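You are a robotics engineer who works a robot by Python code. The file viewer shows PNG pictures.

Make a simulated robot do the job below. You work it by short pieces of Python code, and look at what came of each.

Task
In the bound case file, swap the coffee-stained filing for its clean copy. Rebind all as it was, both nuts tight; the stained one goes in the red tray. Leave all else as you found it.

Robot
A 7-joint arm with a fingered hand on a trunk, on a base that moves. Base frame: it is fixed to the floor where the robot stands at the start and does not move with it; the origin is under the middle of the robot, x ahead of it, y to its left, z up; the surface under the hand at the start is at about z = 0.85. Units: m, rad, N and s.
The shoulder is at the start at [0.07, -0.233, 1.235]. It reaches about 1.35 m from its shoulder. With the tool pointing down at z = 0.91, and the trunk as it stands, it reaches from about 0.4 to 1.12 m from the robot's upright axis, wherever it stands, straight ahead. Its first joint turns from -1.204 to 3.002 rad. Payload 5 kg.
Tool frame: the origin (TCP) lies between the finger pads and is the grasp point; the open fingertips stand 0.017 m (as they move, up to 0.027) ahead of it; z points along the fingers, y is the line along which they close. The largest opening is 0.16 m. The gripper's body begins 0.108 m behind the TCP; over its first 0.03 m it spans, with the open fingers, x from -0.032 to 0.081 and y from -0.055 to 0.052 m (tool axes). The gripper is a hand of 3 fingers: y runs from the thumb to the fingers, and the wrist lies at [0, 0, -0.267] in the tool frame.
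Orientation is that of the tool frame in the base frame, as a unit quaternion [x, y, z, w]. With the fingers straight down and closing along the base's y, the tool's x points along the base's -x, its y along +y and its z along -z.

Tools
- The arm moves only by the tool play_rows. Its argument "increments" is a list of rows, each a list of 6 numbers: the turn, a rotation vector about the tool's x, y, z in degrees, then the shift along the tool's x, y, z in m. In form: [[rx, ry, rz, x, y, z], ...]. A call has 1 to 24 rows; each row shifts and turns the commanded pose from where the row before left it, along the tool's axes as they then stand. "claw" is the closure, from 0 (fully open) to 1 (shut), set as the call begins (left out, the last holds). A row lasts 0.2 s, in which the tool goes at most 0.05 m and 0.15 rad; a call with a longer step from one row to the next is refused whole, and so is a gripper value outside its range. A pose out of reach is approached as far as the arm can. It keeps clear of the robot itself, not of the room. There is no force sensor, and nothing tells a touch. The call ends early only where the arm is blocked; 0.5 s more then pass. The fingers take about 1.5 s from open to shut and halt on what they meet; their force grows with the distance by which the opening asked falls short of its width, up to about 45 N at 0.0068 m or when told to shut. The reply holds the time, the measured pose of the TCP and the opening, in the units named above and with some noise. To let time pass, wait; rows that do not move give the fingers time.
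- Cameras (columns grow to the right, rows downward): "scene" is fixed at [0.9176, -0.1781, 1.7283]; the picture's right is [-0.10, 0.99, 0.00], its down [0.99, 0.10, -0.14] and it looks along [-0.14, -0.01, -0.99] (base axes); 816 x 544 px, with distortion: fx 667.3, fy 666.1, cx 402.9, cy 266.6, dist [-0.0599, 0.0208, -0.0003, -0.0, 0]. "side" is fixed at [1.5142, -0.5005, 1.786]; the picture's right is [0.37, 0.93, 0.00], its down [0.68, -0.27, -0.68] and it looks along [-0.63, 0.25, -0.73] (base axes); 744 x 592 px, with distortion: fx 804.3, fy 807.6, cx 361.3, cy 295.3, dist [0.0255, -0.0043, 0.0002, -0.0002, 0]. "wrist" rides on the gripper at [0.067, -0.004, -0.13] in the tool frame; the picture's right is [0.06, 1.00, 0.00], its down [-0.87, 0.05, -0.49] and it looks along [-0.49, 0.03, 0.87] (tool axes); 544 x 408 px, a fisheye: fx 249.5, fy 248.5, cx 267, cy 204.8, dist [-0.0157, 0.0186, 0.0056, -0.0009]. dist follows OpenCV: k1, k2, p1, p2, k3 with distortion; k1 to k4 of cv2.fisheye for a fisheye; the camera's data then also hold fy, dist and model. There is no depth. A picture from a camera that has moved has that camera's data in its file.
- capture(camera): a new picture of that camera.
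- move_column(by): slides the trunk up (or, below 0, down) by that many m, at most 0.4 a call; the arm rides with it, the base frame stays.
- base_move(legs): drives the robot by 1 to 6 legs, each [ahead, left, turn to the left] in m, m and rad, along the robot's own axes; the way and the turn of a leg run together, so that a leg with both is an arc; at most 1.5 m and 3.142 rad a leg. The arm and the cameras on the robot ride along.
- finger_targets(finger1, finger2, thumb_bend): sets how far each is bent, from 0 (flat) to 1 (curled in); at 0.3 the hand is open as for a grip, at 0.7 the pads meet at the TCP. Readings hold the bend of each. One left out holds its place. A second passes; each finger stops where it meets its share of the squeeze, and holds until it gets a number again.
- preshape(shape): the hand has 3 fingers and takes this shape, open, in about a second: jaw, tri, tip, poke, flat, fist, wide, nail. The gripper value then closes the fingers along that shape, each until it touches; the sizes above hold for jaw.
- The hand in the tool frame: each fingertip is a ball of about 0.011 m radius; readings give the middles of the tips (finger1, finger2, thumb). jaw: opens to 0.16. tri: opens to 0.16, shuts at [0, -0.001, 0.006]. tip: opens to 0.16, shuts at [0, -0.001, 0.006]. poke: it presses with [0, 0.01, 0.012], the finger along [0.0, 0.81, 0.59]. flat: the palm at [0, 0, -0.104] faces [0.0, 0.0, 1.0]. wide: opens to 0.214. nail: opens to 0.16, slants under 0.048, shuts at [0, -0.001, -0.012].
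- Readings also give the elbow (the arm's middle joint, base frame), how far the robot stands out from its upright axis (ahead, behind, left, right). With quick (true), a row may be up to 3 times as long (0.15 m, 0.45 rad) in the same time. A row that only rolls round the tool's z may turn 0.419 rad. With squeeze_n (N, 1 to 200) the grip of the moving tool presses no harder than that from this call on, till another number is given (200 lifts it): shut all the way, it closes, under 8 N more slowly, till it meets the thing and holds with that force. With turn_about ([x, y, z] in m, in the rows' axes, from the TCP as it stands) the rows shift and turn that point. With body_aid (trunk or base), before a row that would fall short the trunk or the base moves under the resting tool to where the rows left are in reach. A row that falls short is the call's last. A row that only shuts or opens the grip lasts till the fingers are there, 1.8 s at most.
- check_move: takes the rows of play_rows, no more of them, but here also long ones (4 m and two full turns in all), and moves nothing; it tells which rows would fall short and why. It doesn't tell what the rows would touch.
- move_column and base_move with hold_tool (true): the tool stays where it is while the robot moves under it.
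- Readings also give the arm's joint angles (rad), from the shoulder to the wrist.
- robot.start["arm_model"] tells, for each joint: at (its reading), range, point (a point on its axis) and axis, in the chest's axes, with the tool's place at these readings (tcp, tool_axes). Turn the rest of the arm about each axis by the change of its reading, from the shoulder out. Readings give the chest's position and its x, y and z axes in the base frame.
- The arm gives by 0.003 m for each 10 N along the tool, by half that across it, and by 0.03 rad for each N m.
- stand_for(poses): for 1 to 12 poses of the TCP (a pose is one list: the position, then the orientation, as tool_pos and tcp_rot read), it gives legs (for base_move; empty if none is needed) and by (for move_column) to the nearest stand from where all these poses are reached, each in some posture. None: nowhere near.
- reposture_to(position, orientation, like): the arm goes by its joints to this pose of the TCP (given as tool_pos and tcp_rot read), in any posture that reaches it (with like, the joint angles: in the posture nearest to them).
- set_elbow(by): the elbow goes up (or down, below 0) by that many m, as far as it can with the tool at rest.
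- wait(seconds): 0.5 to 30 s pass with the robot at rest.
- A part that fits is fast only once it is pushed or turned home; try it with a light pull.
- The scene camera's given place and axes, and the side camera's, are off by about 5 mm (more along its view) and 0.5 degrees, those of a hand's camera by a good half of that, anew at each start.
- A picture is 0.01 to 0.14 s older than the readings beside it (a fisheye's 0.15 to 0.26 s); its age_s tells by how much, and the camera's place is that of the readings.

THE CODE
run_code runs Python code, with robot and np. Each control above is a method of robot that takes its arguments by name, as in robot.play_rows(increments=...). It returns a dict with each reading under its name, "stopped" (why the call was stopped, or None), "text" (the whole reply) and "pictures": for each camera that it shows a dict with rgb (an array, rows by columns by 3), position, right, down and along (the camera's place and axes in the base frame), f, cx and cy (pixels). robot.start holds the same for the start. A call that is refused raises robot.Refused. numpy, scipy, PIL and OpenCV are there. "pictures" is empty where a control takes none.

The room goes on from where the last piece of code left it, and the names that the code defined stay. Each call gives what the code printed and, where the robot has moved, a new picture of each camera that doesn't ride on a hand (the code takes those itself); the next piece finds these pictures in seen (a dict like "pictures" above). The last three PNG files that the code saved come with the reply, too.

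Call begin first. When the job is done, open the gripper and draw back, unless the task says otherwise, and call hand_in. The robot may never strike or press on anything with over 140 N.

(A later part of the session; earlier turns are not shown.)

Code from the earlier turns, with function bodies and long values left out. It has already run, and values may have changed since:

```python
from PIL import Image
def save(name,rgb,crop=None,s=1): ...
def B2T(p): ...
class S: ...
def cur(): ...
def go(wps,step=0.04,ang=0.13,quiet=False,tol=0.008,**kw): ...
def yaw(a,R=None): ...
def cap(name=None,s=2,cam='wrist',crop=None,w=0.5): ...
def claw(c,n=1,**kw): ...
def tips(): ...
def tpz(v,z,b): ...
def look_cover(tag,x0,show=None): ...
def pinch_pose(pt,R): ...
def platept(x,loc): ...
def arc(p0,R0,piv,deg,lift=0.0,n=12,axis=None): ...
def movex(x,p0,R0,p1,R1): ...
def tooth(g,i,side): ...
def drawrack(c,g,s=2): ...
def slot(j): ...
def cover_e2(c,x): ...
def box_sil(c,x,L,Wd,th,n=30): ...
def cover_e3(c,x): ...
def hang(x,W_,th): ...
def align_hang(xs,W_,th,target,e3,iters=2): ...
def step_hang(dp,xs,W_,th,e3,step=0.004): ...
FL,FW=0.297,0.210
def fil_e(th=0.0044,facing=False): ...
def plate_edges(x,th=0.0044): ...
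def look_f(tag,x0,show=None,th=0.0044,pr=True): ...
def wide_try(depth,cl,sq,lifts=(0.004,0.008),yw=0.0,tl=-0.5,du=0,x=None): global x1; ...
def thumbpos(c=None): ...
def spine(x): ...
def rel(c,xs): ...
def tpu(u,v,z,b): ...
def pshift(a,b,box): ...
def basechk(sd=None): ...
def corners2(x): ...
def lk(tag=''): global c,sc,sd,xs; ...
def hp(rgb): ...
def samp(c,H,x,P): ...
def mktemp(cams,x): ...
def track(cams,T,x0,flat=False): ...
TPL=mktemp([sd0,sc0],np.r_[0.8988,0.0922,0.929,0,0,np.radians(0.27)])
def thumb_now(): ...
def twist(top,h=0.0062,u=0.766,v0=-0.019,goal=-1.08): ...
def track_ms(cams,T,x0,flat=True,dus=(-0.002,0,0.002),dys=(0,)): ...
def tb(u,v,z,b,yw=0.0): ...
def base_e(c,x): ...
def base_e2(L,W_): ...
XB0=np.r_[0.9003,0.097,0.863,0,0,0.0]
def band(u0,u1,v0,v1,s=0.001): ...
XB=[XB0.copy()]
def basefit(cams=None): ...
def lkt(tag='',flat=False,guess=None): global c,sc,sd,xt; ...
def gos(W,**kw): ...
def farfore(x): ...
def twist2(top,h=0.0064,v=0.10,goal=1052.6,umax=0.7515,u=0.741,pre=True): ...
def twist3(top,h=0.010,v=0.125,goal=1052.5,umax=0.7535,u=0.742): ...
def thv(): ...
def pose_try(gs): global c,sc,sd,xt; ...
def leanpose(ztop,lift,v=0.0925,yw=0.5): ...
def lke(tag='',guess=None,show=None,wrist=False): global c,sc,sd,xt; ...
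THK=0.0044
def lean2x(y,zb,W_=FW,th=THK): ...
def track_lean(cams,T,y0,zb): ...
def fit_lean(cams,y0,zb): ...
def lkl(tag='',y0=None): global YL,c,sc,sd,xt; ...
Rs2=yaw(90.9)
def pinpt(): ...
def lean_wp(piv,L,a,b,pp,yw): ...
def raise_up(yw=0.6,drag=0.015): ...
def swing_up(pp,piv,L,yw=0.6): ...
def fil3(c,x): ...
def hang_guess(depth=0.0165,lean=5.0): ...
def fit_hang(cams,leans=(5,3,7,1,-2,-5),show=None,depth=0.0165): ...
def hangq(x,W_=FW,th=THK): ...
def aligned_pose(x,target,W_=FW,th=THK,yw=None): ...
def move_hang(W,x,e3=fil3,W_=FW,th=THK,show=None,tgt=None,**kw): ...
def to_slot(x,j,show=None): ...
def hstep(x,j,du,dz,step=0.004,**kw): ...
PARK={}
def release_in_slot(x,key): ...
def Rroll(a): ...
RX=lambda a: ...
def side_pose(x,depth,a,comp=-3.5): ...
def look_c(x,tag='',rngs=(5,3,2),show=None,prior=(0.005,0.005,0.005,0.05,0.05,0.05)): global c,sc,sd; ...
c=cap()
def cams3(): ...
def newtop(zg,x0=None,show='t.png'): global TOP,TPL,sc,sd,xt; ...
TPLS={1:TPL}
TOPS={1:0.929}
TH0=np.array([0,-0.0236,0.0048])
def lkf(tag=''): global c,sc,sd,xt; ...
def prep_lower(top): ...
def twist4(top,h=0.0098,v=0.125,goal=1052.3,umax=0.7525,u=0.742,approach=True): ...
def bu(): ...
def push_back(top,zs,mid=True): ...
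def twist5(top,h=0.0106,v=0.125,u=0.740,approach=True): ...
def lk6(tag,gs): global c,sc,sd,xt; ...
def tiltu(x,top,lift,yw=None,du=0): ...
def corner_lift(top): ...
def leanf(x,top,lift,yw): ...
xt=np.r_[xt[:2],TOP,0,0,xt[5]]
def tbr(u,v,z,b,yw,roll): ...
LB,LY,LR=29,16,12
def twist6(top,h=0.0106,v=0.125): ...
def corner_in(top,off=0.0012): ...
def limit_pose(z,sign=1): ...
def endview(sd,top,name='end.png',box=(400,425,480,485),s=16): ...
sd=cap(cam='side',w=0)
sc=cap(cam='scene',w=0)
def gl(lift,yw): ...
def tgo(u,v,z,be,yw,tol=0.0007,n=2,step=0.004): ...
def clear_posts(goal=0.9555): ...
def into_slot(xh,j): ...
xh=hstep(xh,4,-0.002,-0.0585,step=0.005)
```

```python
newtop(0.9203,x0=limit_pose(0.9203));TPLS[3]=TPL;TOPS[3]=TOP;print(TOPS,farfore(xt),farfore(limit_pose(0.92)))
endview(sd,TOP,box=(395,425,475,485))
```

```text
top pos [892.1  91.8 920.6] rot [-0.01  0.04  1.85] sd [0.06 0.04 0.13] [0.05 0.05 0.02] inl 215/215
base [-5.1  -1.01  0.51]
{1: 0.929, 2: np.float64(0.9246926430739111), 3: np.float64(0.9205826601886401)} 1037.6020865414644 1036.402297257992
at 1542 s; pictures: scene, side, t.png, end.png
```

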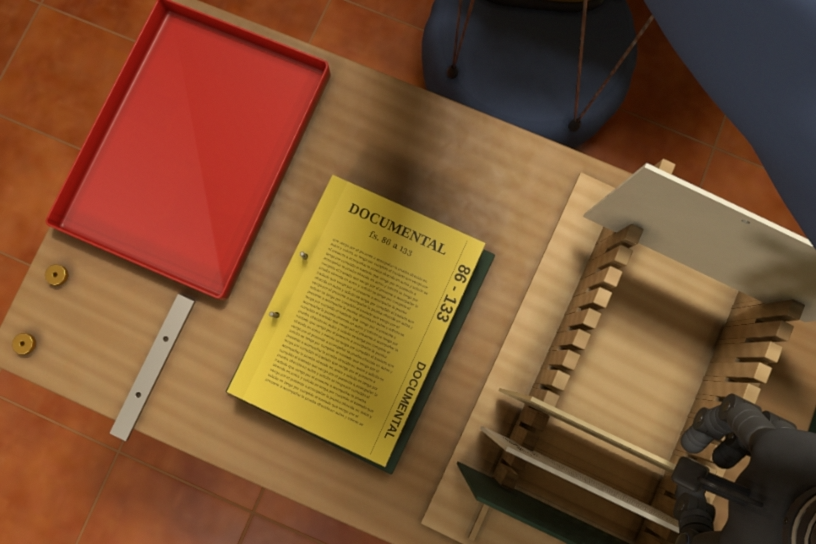

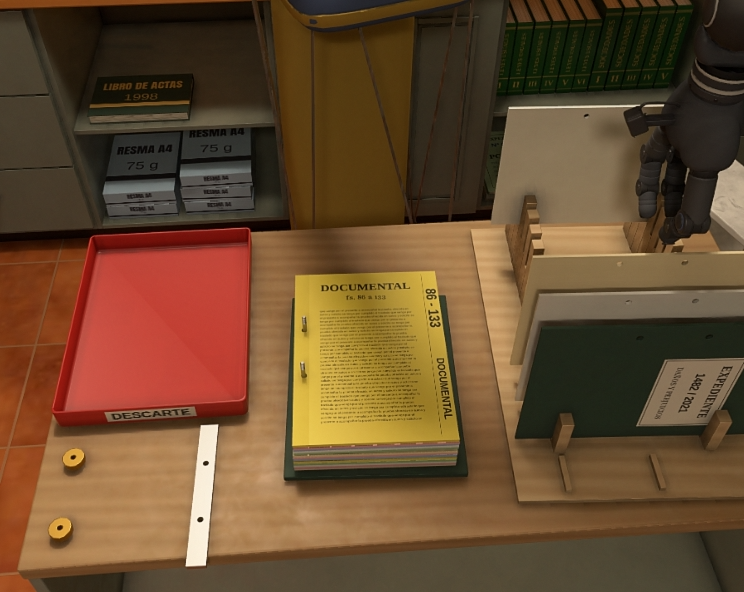

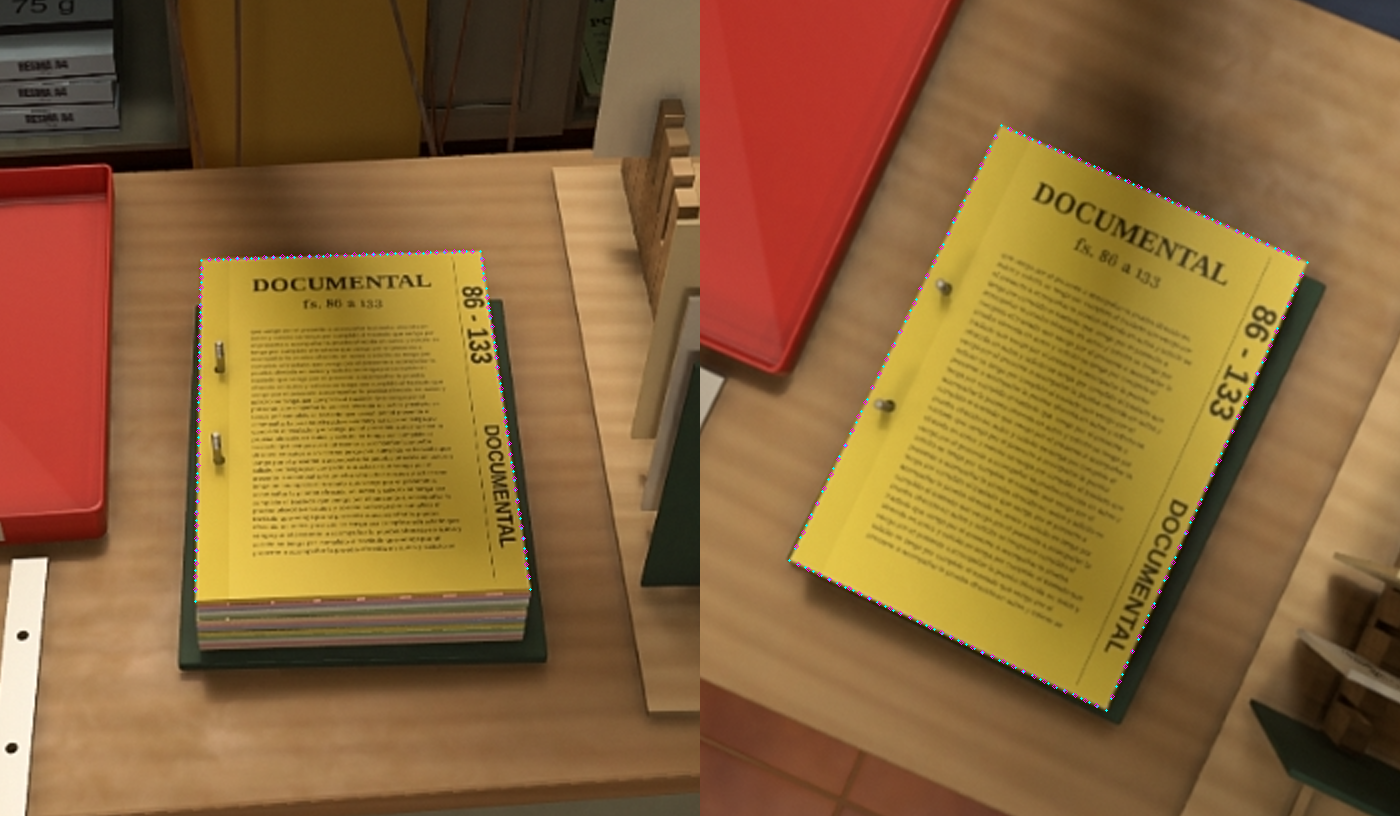

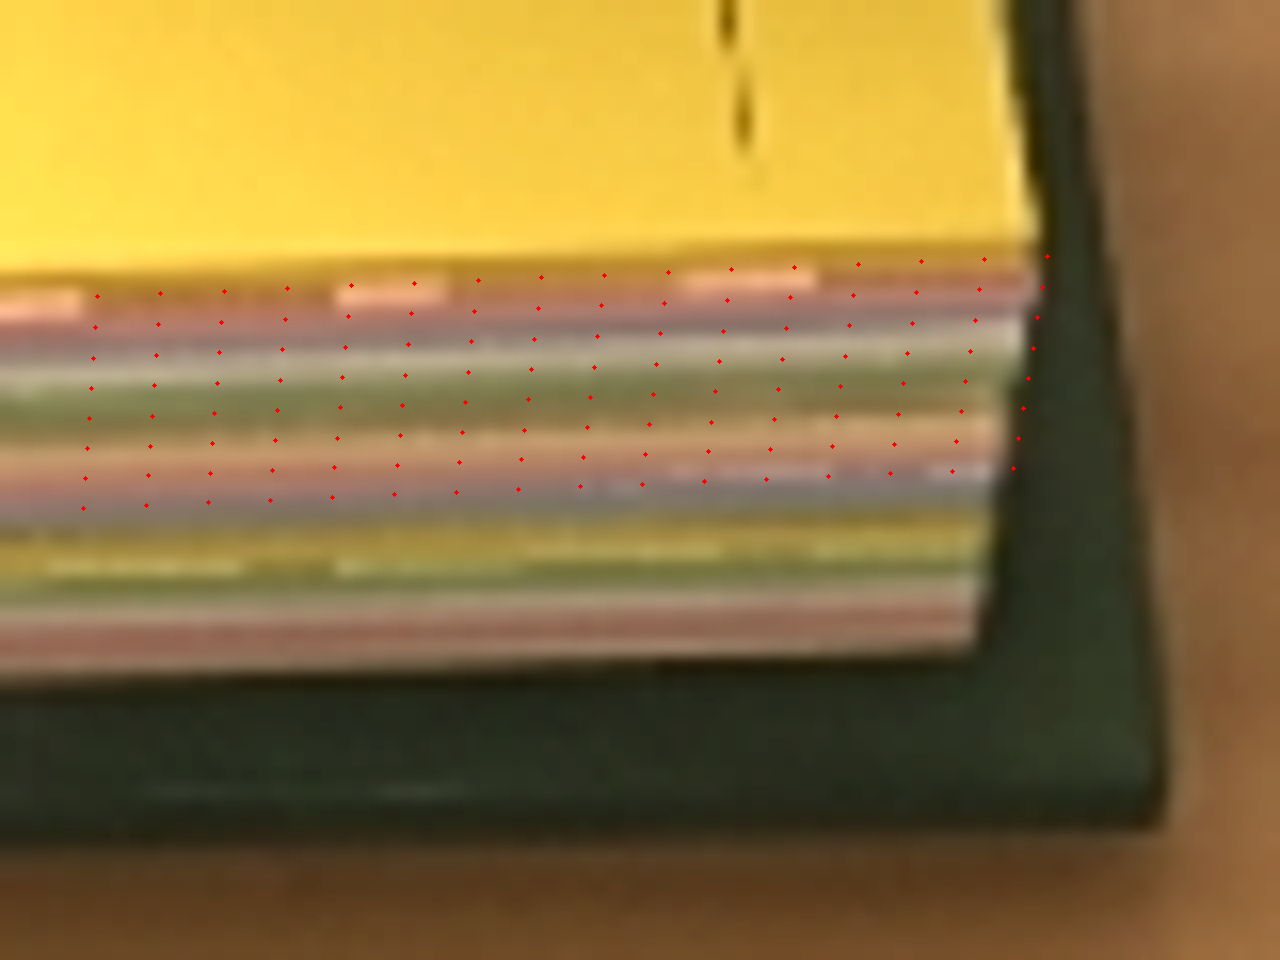

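```python
def from_rack():
    p=cur();gos([(np.r_[p[0],p[1],max(1.19,p[2])],None),(np.r_[p[0],0.2,max(1.19,p[2])],Rs2),(np.array([0.88,0.11,1.15]),yaw(45)),(np.array([0.87,0.10,1.08]),yaw(2))],step=0.04,quiet=True)
    claw(0.86,2,squeeze_n=200);print(tips())
from_rack()
twist6(TOP);endview(sd,TOP,box=(395,425,475,485))
```

```text
[[15.2, 20.9, 6.5], [-14.6, 21.5, 6.3], [-0.1, -22.6, 5.1]]
z vision 0.011 reading 0.0096
0.7382 thumb [738.5 123.9 931.5] [-22.6, 5.1] u 893.6 yaw 1.78 far 1039.1 q 0.31 base [-5.06 -1.05  0.52]
0.7412 thumb [739.9 123.6 930. ] [-22.6, 5.1] u 895.5 yaw 0.97 far 1042.4 q 0.41 base [-5.06 -1.03  0.5 ]
0.7436 thumb [741.6 125.5 930.7] [-23.2, 3.6] u 896.8 yaw 0.15 far 1045.0 q 0.4 base [-5.05 -1.    0.47]
0.7448 thumb [743.9 125.6 930.2] [-23.6, 5.4] u 897.7 yaw -0.41 far 1046.9 q 0.39 base [-5.05 -0.97  0.44]
done thumb [723.8 124.7 931.6] [-23.6, 5.4] u 897.6 yaw -0.39 far 1046.7 q 0.37 base [-5.06 -0.97  0.45]
at 1564 s; pictures: scene, side, sd.png, end.png
```

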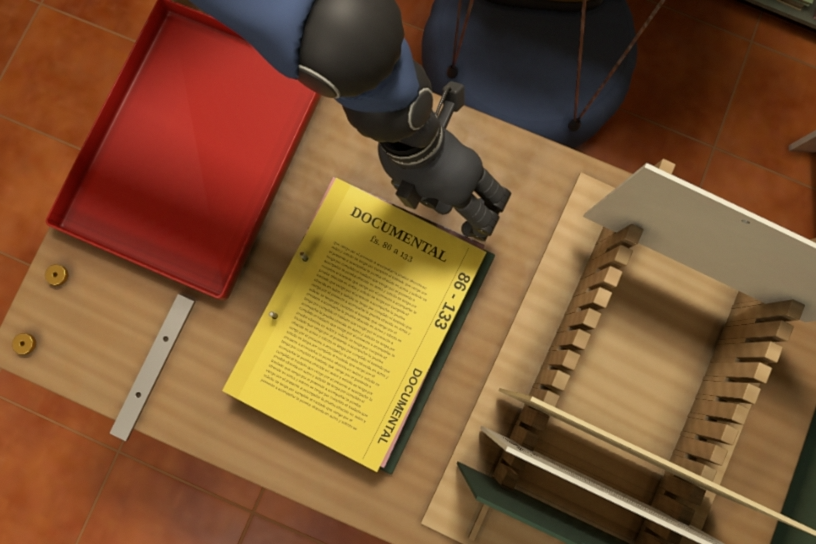

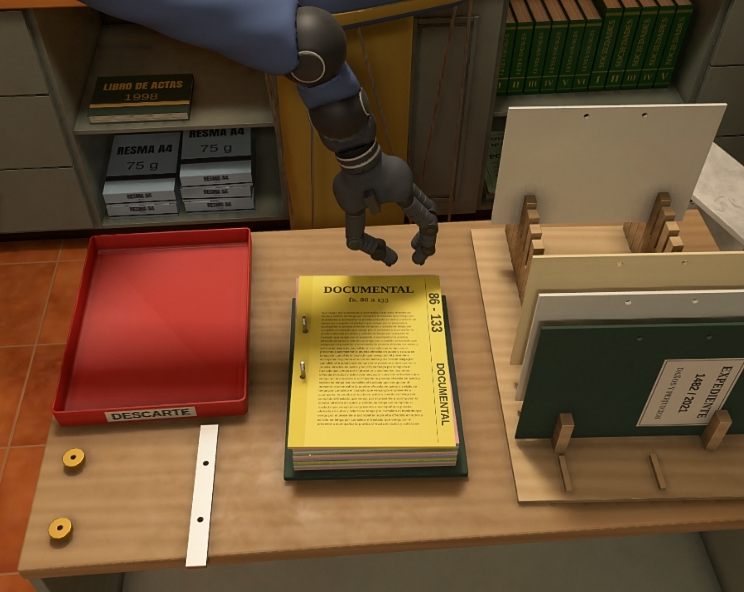

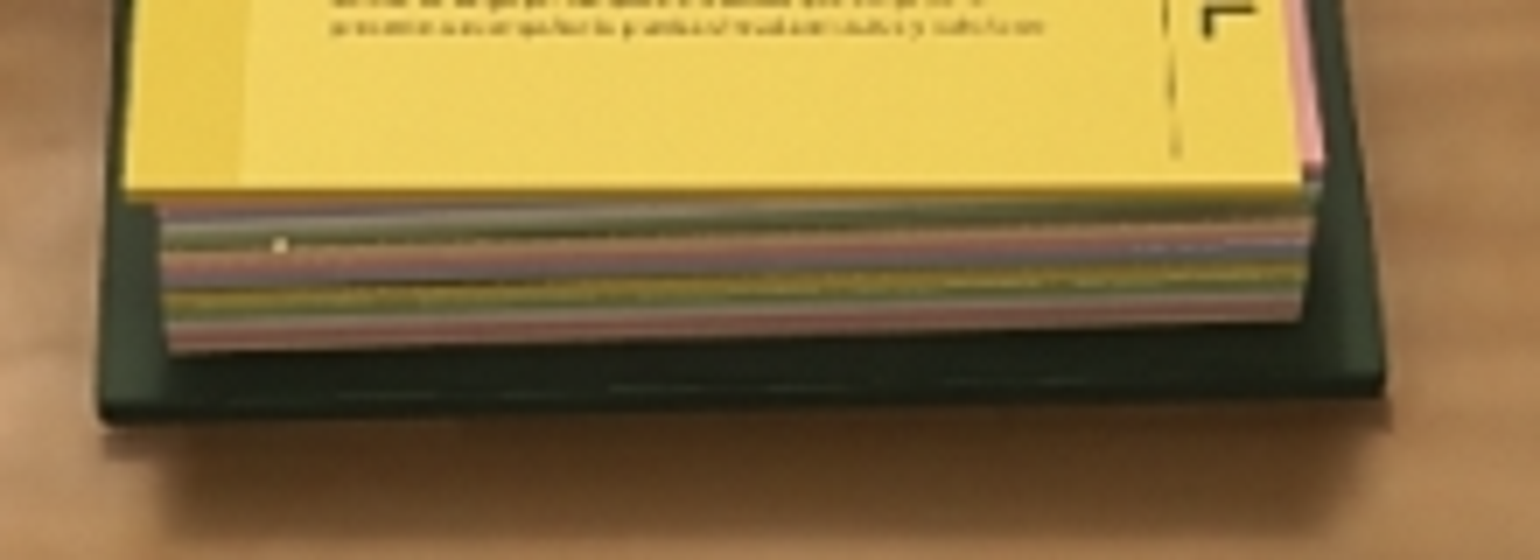

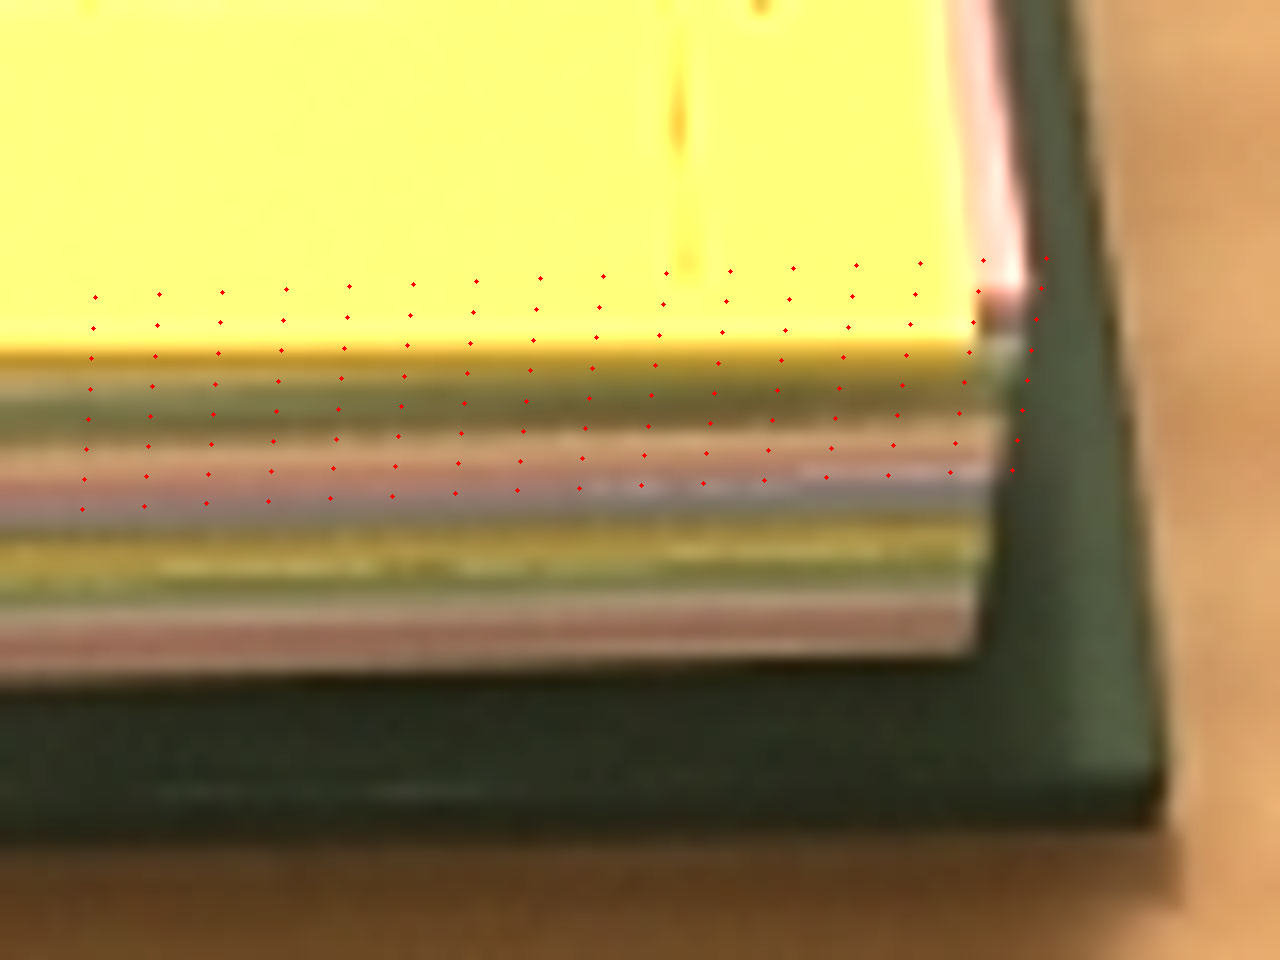

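```python
b=bu();v=0.125+(XB[0]-XB0)[1];pz=cur()+B2T(S.R@TH0);print(pz)
z=pz[2]+0.0002
go([tb(0.7435,v,z,70,0)],step=0.003,quiet=True);lkf('a');print(thv())
u=0.7450
while u<0.7478:
    go([tb(u,v,z,70,0)],step=0.002,quiet=True);lkf(round(u,4))
    if farfore(xt)>1047.4: break
    u+=0.0008
go([tb(0.730+b,v,z+0.001,70,0)],step=0.004,quiet=True);lkf('done')
endview(sd,TOP,box=(395,425,475,485))
```

```text
[0.7245 0.124  0.9322]
a thumb [742.2 125.4 931.2] [-23.6, 5.4] u 897.6 yaw -0.38 far 1046.7 q 0.39 base [-5.06 -0.97  0.45]
[742.2 124.7 932.9]
0.745 thumb [742.9 125.6 932.9] [-23.6, 5.4] u 897.7 yaw -0.41 far 1046.8 q 0.39 base [-5.05 -0.97  0.45]
0.7458 thumb [743.3 124.8 932.6] [-23.8, 3.6] u 898.0 yaw -0.62 far 1047.5 q 0.4 base [-5.06 -0.96  0.43]
done thumb [724.  124.8 932.8] [-23.5, 4.7] u 898.0 yaw -0.61 far 1047.5 q 0.38 base [-5.05 -0.96  0.43]
at 1571 s; pictures: scene, side, end.png
```

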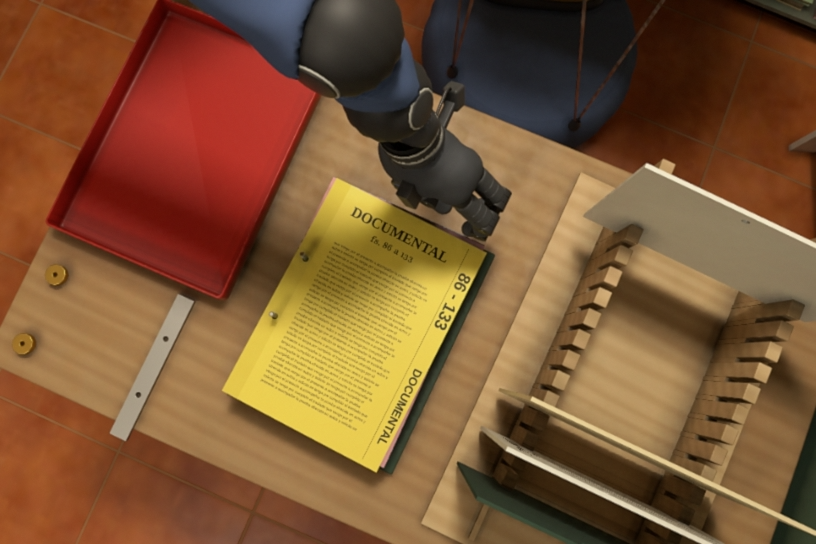

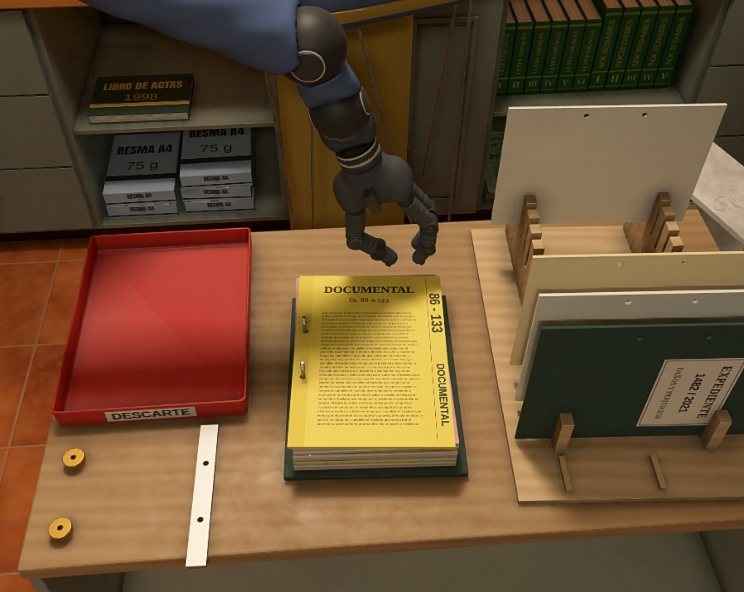

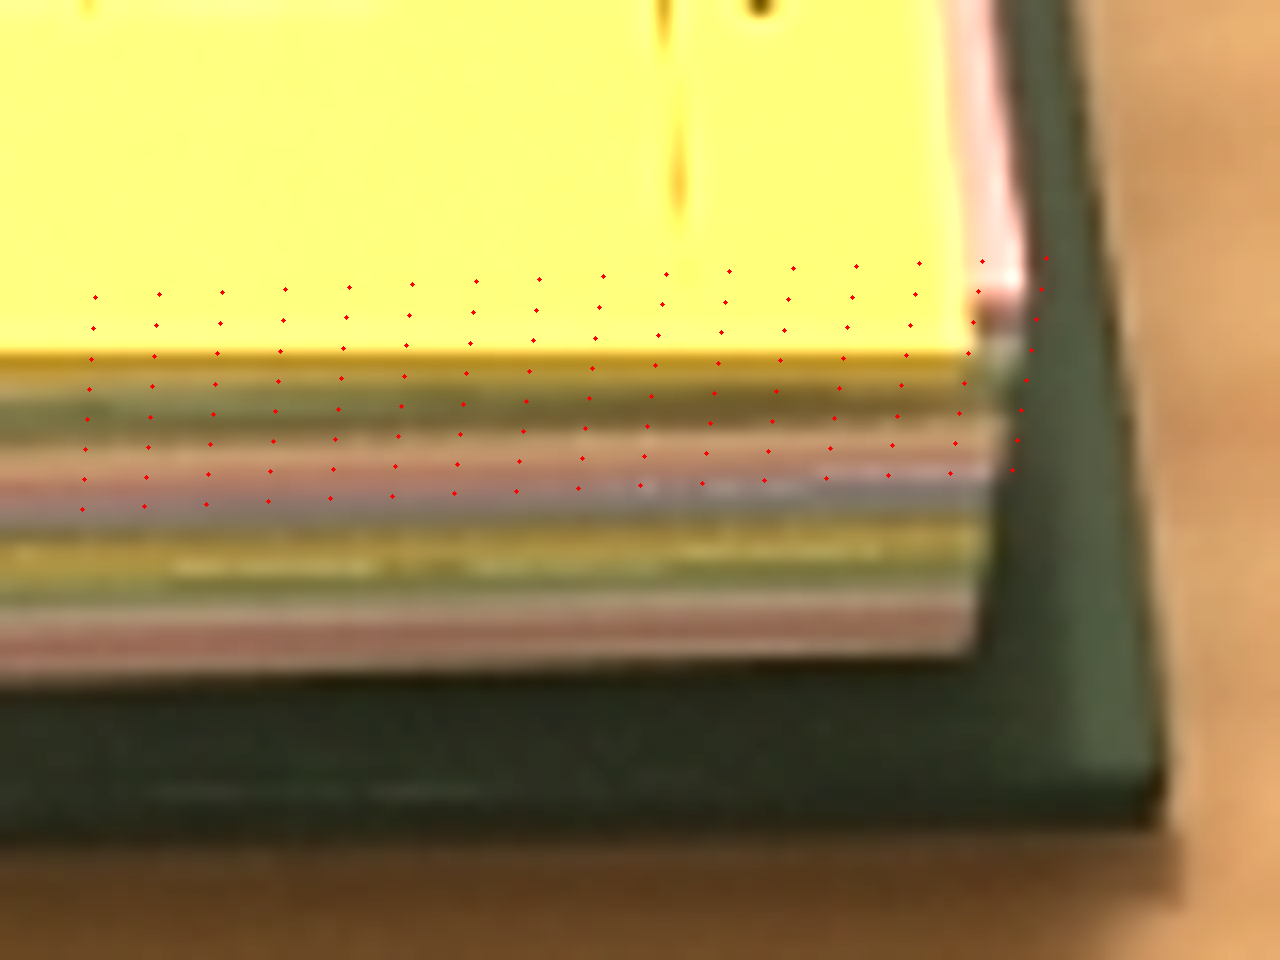

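```python
off=corner_in(TOP,off=0.0013);print(off,S.cin)
zb=TOP-THK;uc,vv,dz=S.cin;P=(LB,LY,LR);x00=xt.copy()
if off<2.9:
    go([tbr(uc,vv,zb-0.0075+dz,*P)],step=0.002,quiet=True);lk6('up',gl(0.003,-0.5))
save('w.png',c['rgb'],None,2);save('sd.png',sd['rgb'],(270,340,510,500),6)
```

```text
offset vision 11.2 reading 11.4 z -12.1 -12.9
offset vision 7.2 reading 7.8 z -14.6 -15.4
offset vision 3.7 reading 3.1 z -13.7 -15.2
offset vision 2.4 reading 1.6 z -12.8 -14.3
in thumb [1049.2  184.   902. ] [-22.2, 4.7] u 896.9 yaw -0.65 far 1046.4 q 0.69 base [-5.   -0.94  0.4 ]
3.517115510243457 (np.float64(1.048201422465908), np.float64(0.18404112940529843), np.float64(-0.00036989924419125167))
at 1590 s; pictures: scene, side, w.png, sd.png
```

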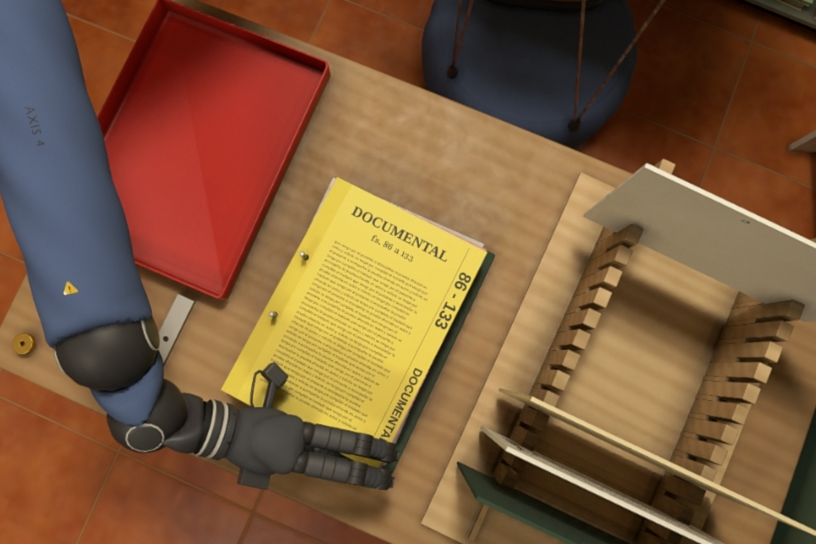

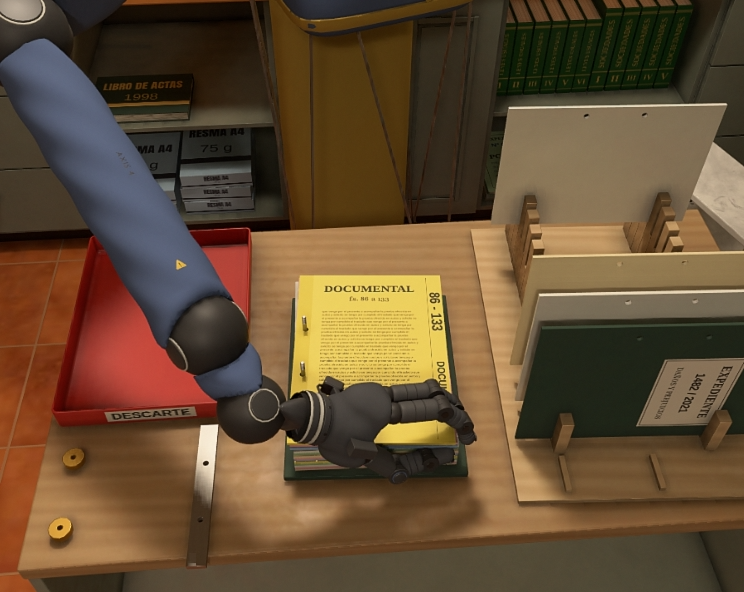

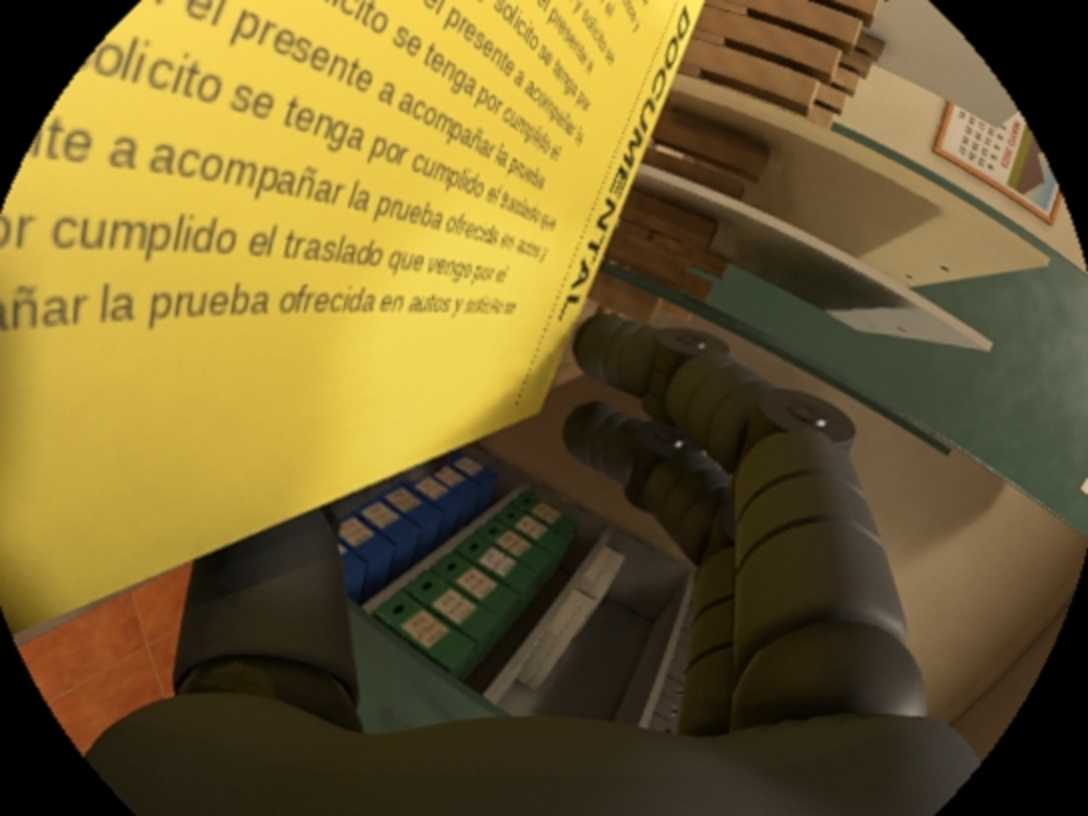

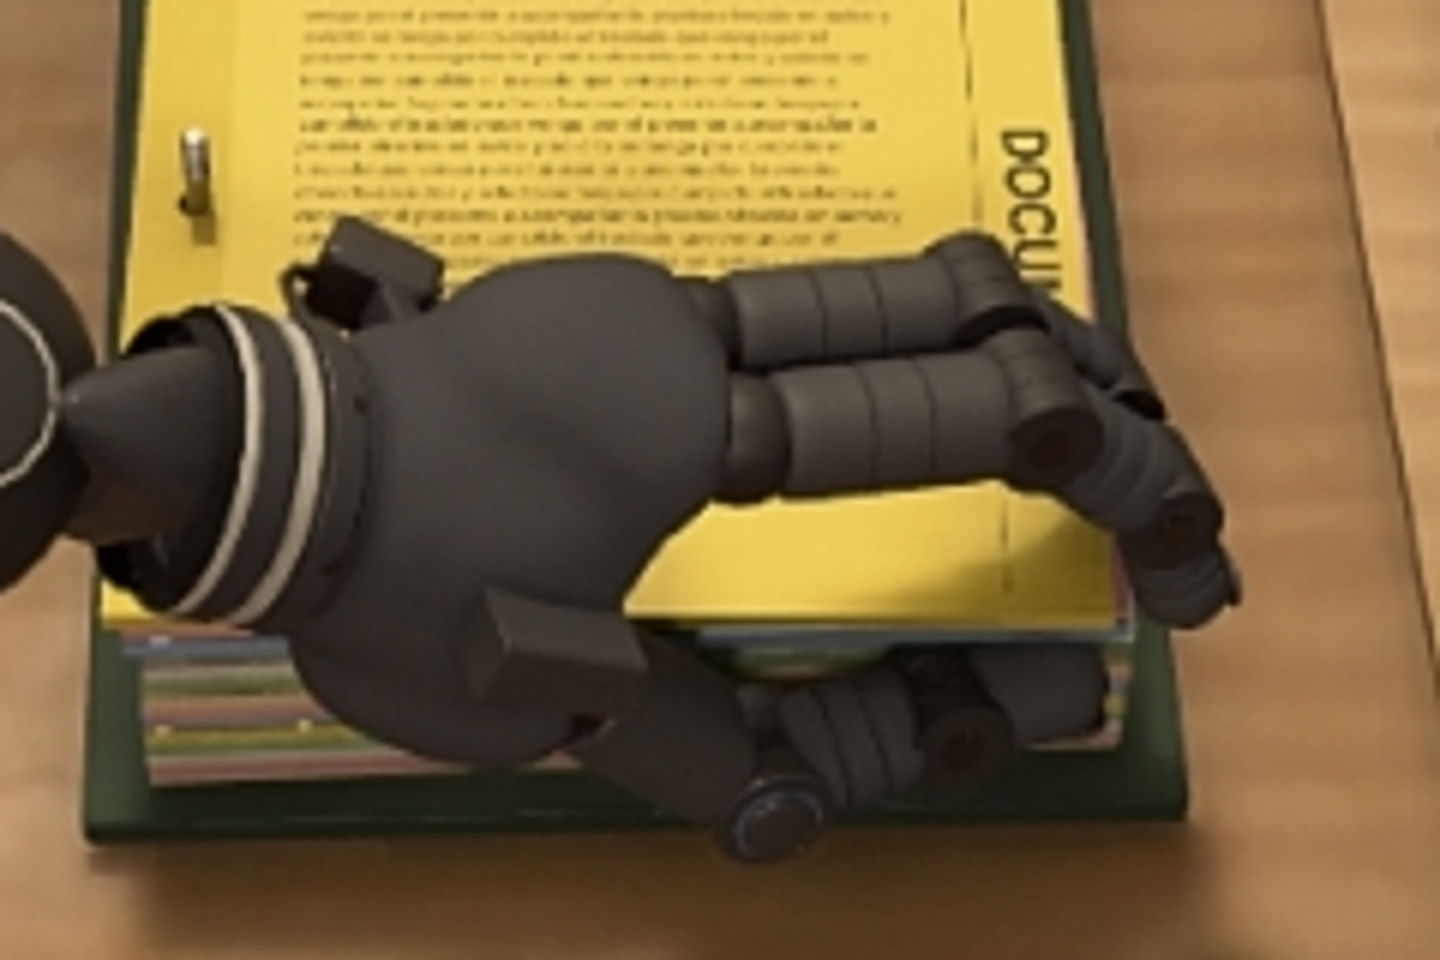

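```python
lk6('now',gl(0.003,-0.5))
save('sd.png',sd['rgb'],(280,420,480,490),8);save('sc.png',sc['rgb'],(310,160,510,290),8);save('sd2.png',sd['rgb'],(285,262,455,300),9)
```

```text
now thumb [1049.7  184.4  902.9] [-22.2, 4.7] rot [-1.42 -0.2   1.39] [[746.9, -16.8, 923.9], [1043.8, -9.6, 924.8], [1038.7, 200.3, 919.6]] q 0.61 base [-5.11 -1.04  0.45]
at 1598 s; pictures: scene, side, sd.png, sc.png, sd2.png
```

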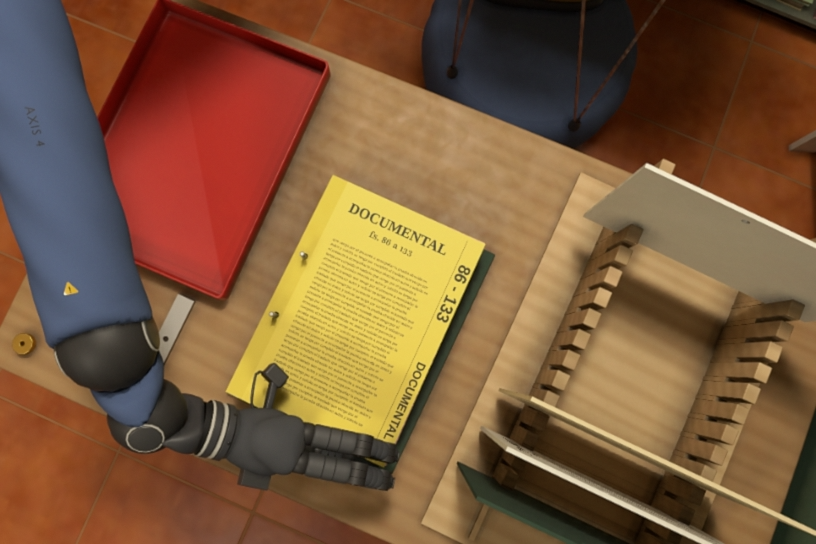

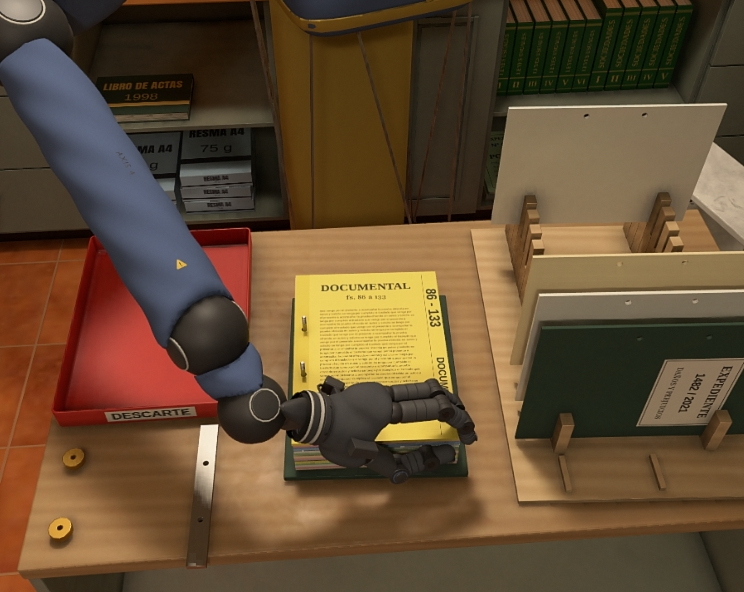

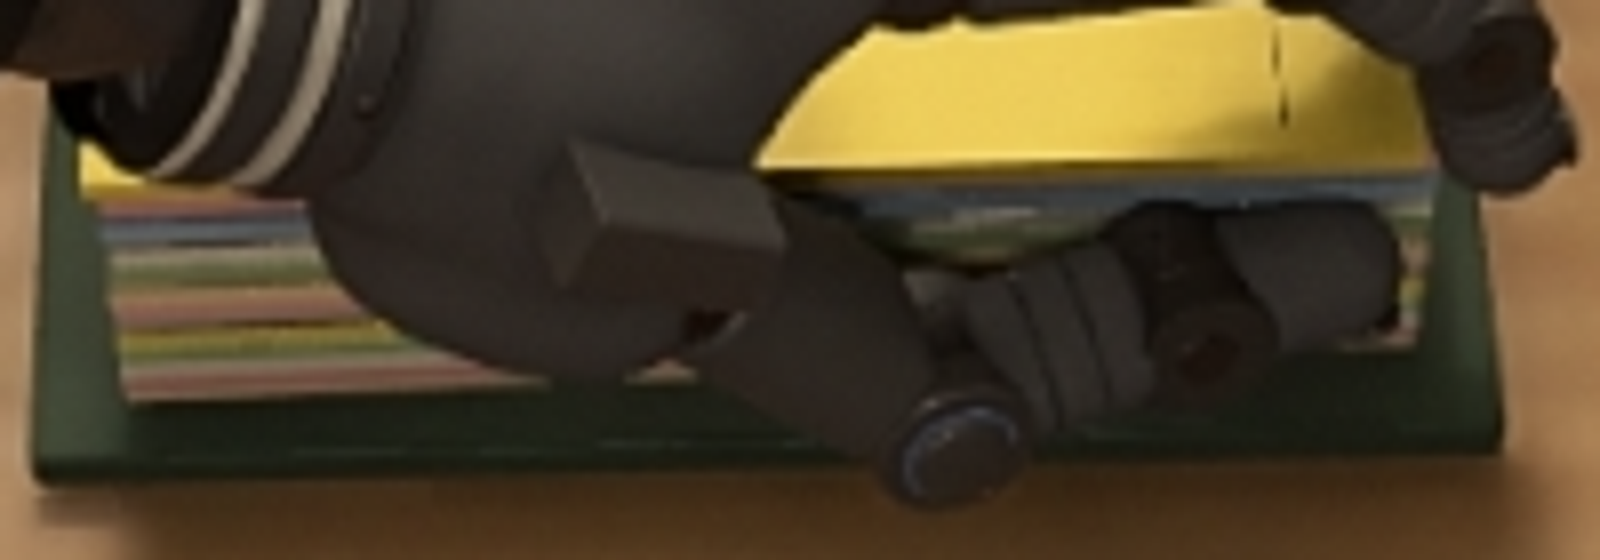

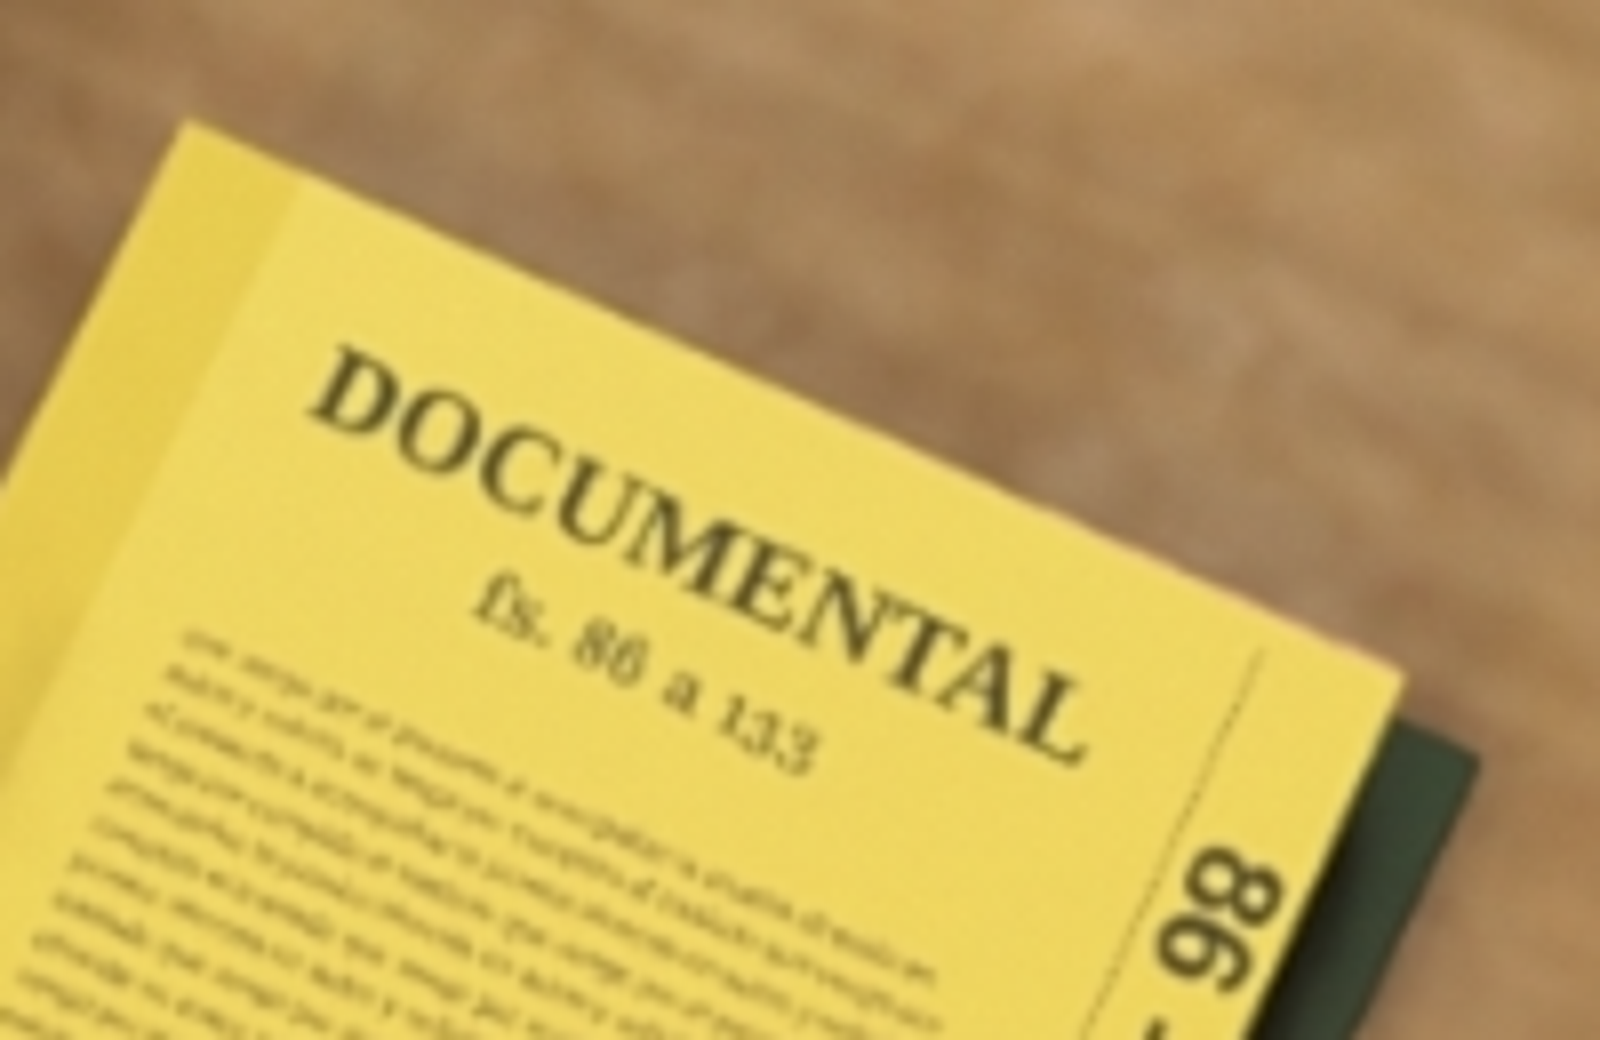

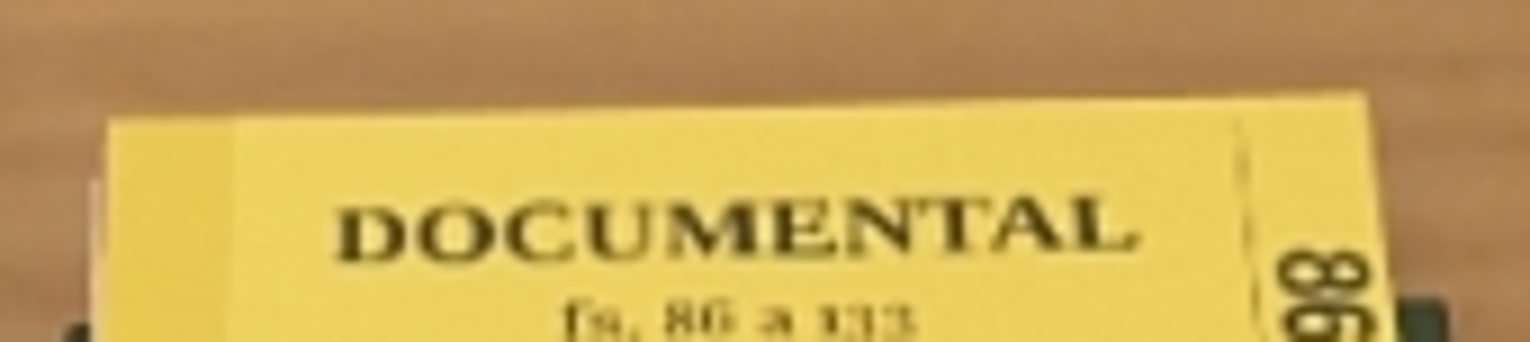

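```python
go([tbr(uc+0.014,vv,zb-0.014+dz,*P)],step=0.003,quiet=True)
ims=[]
for i in range(4):
    sd=cap(cam='side',w=0.5);ims.append(np.array(Image.fromarray(sd['rgb']).crop((280,425,480,485)).resize((1400,420),Image.BICUBIC)))
Image.fromarray(np.vstack(ims)).save('sd.png')
lk6('now',[limit_pose(TOP),xt,x00])
```

```text
now thumb [1062.3  183.9  901.9] [-22.8, 4.7] rot [-0.01 -0.01  1.79] [[747.1, -17.9, 920.6], [1043.9, -8.6, 920.6], [1037.4, 201.3, 920.6]] q 0.28 base [-5.08 -1.08  0.46]
at 1602 s; pictures: scene, side, sd.png
```

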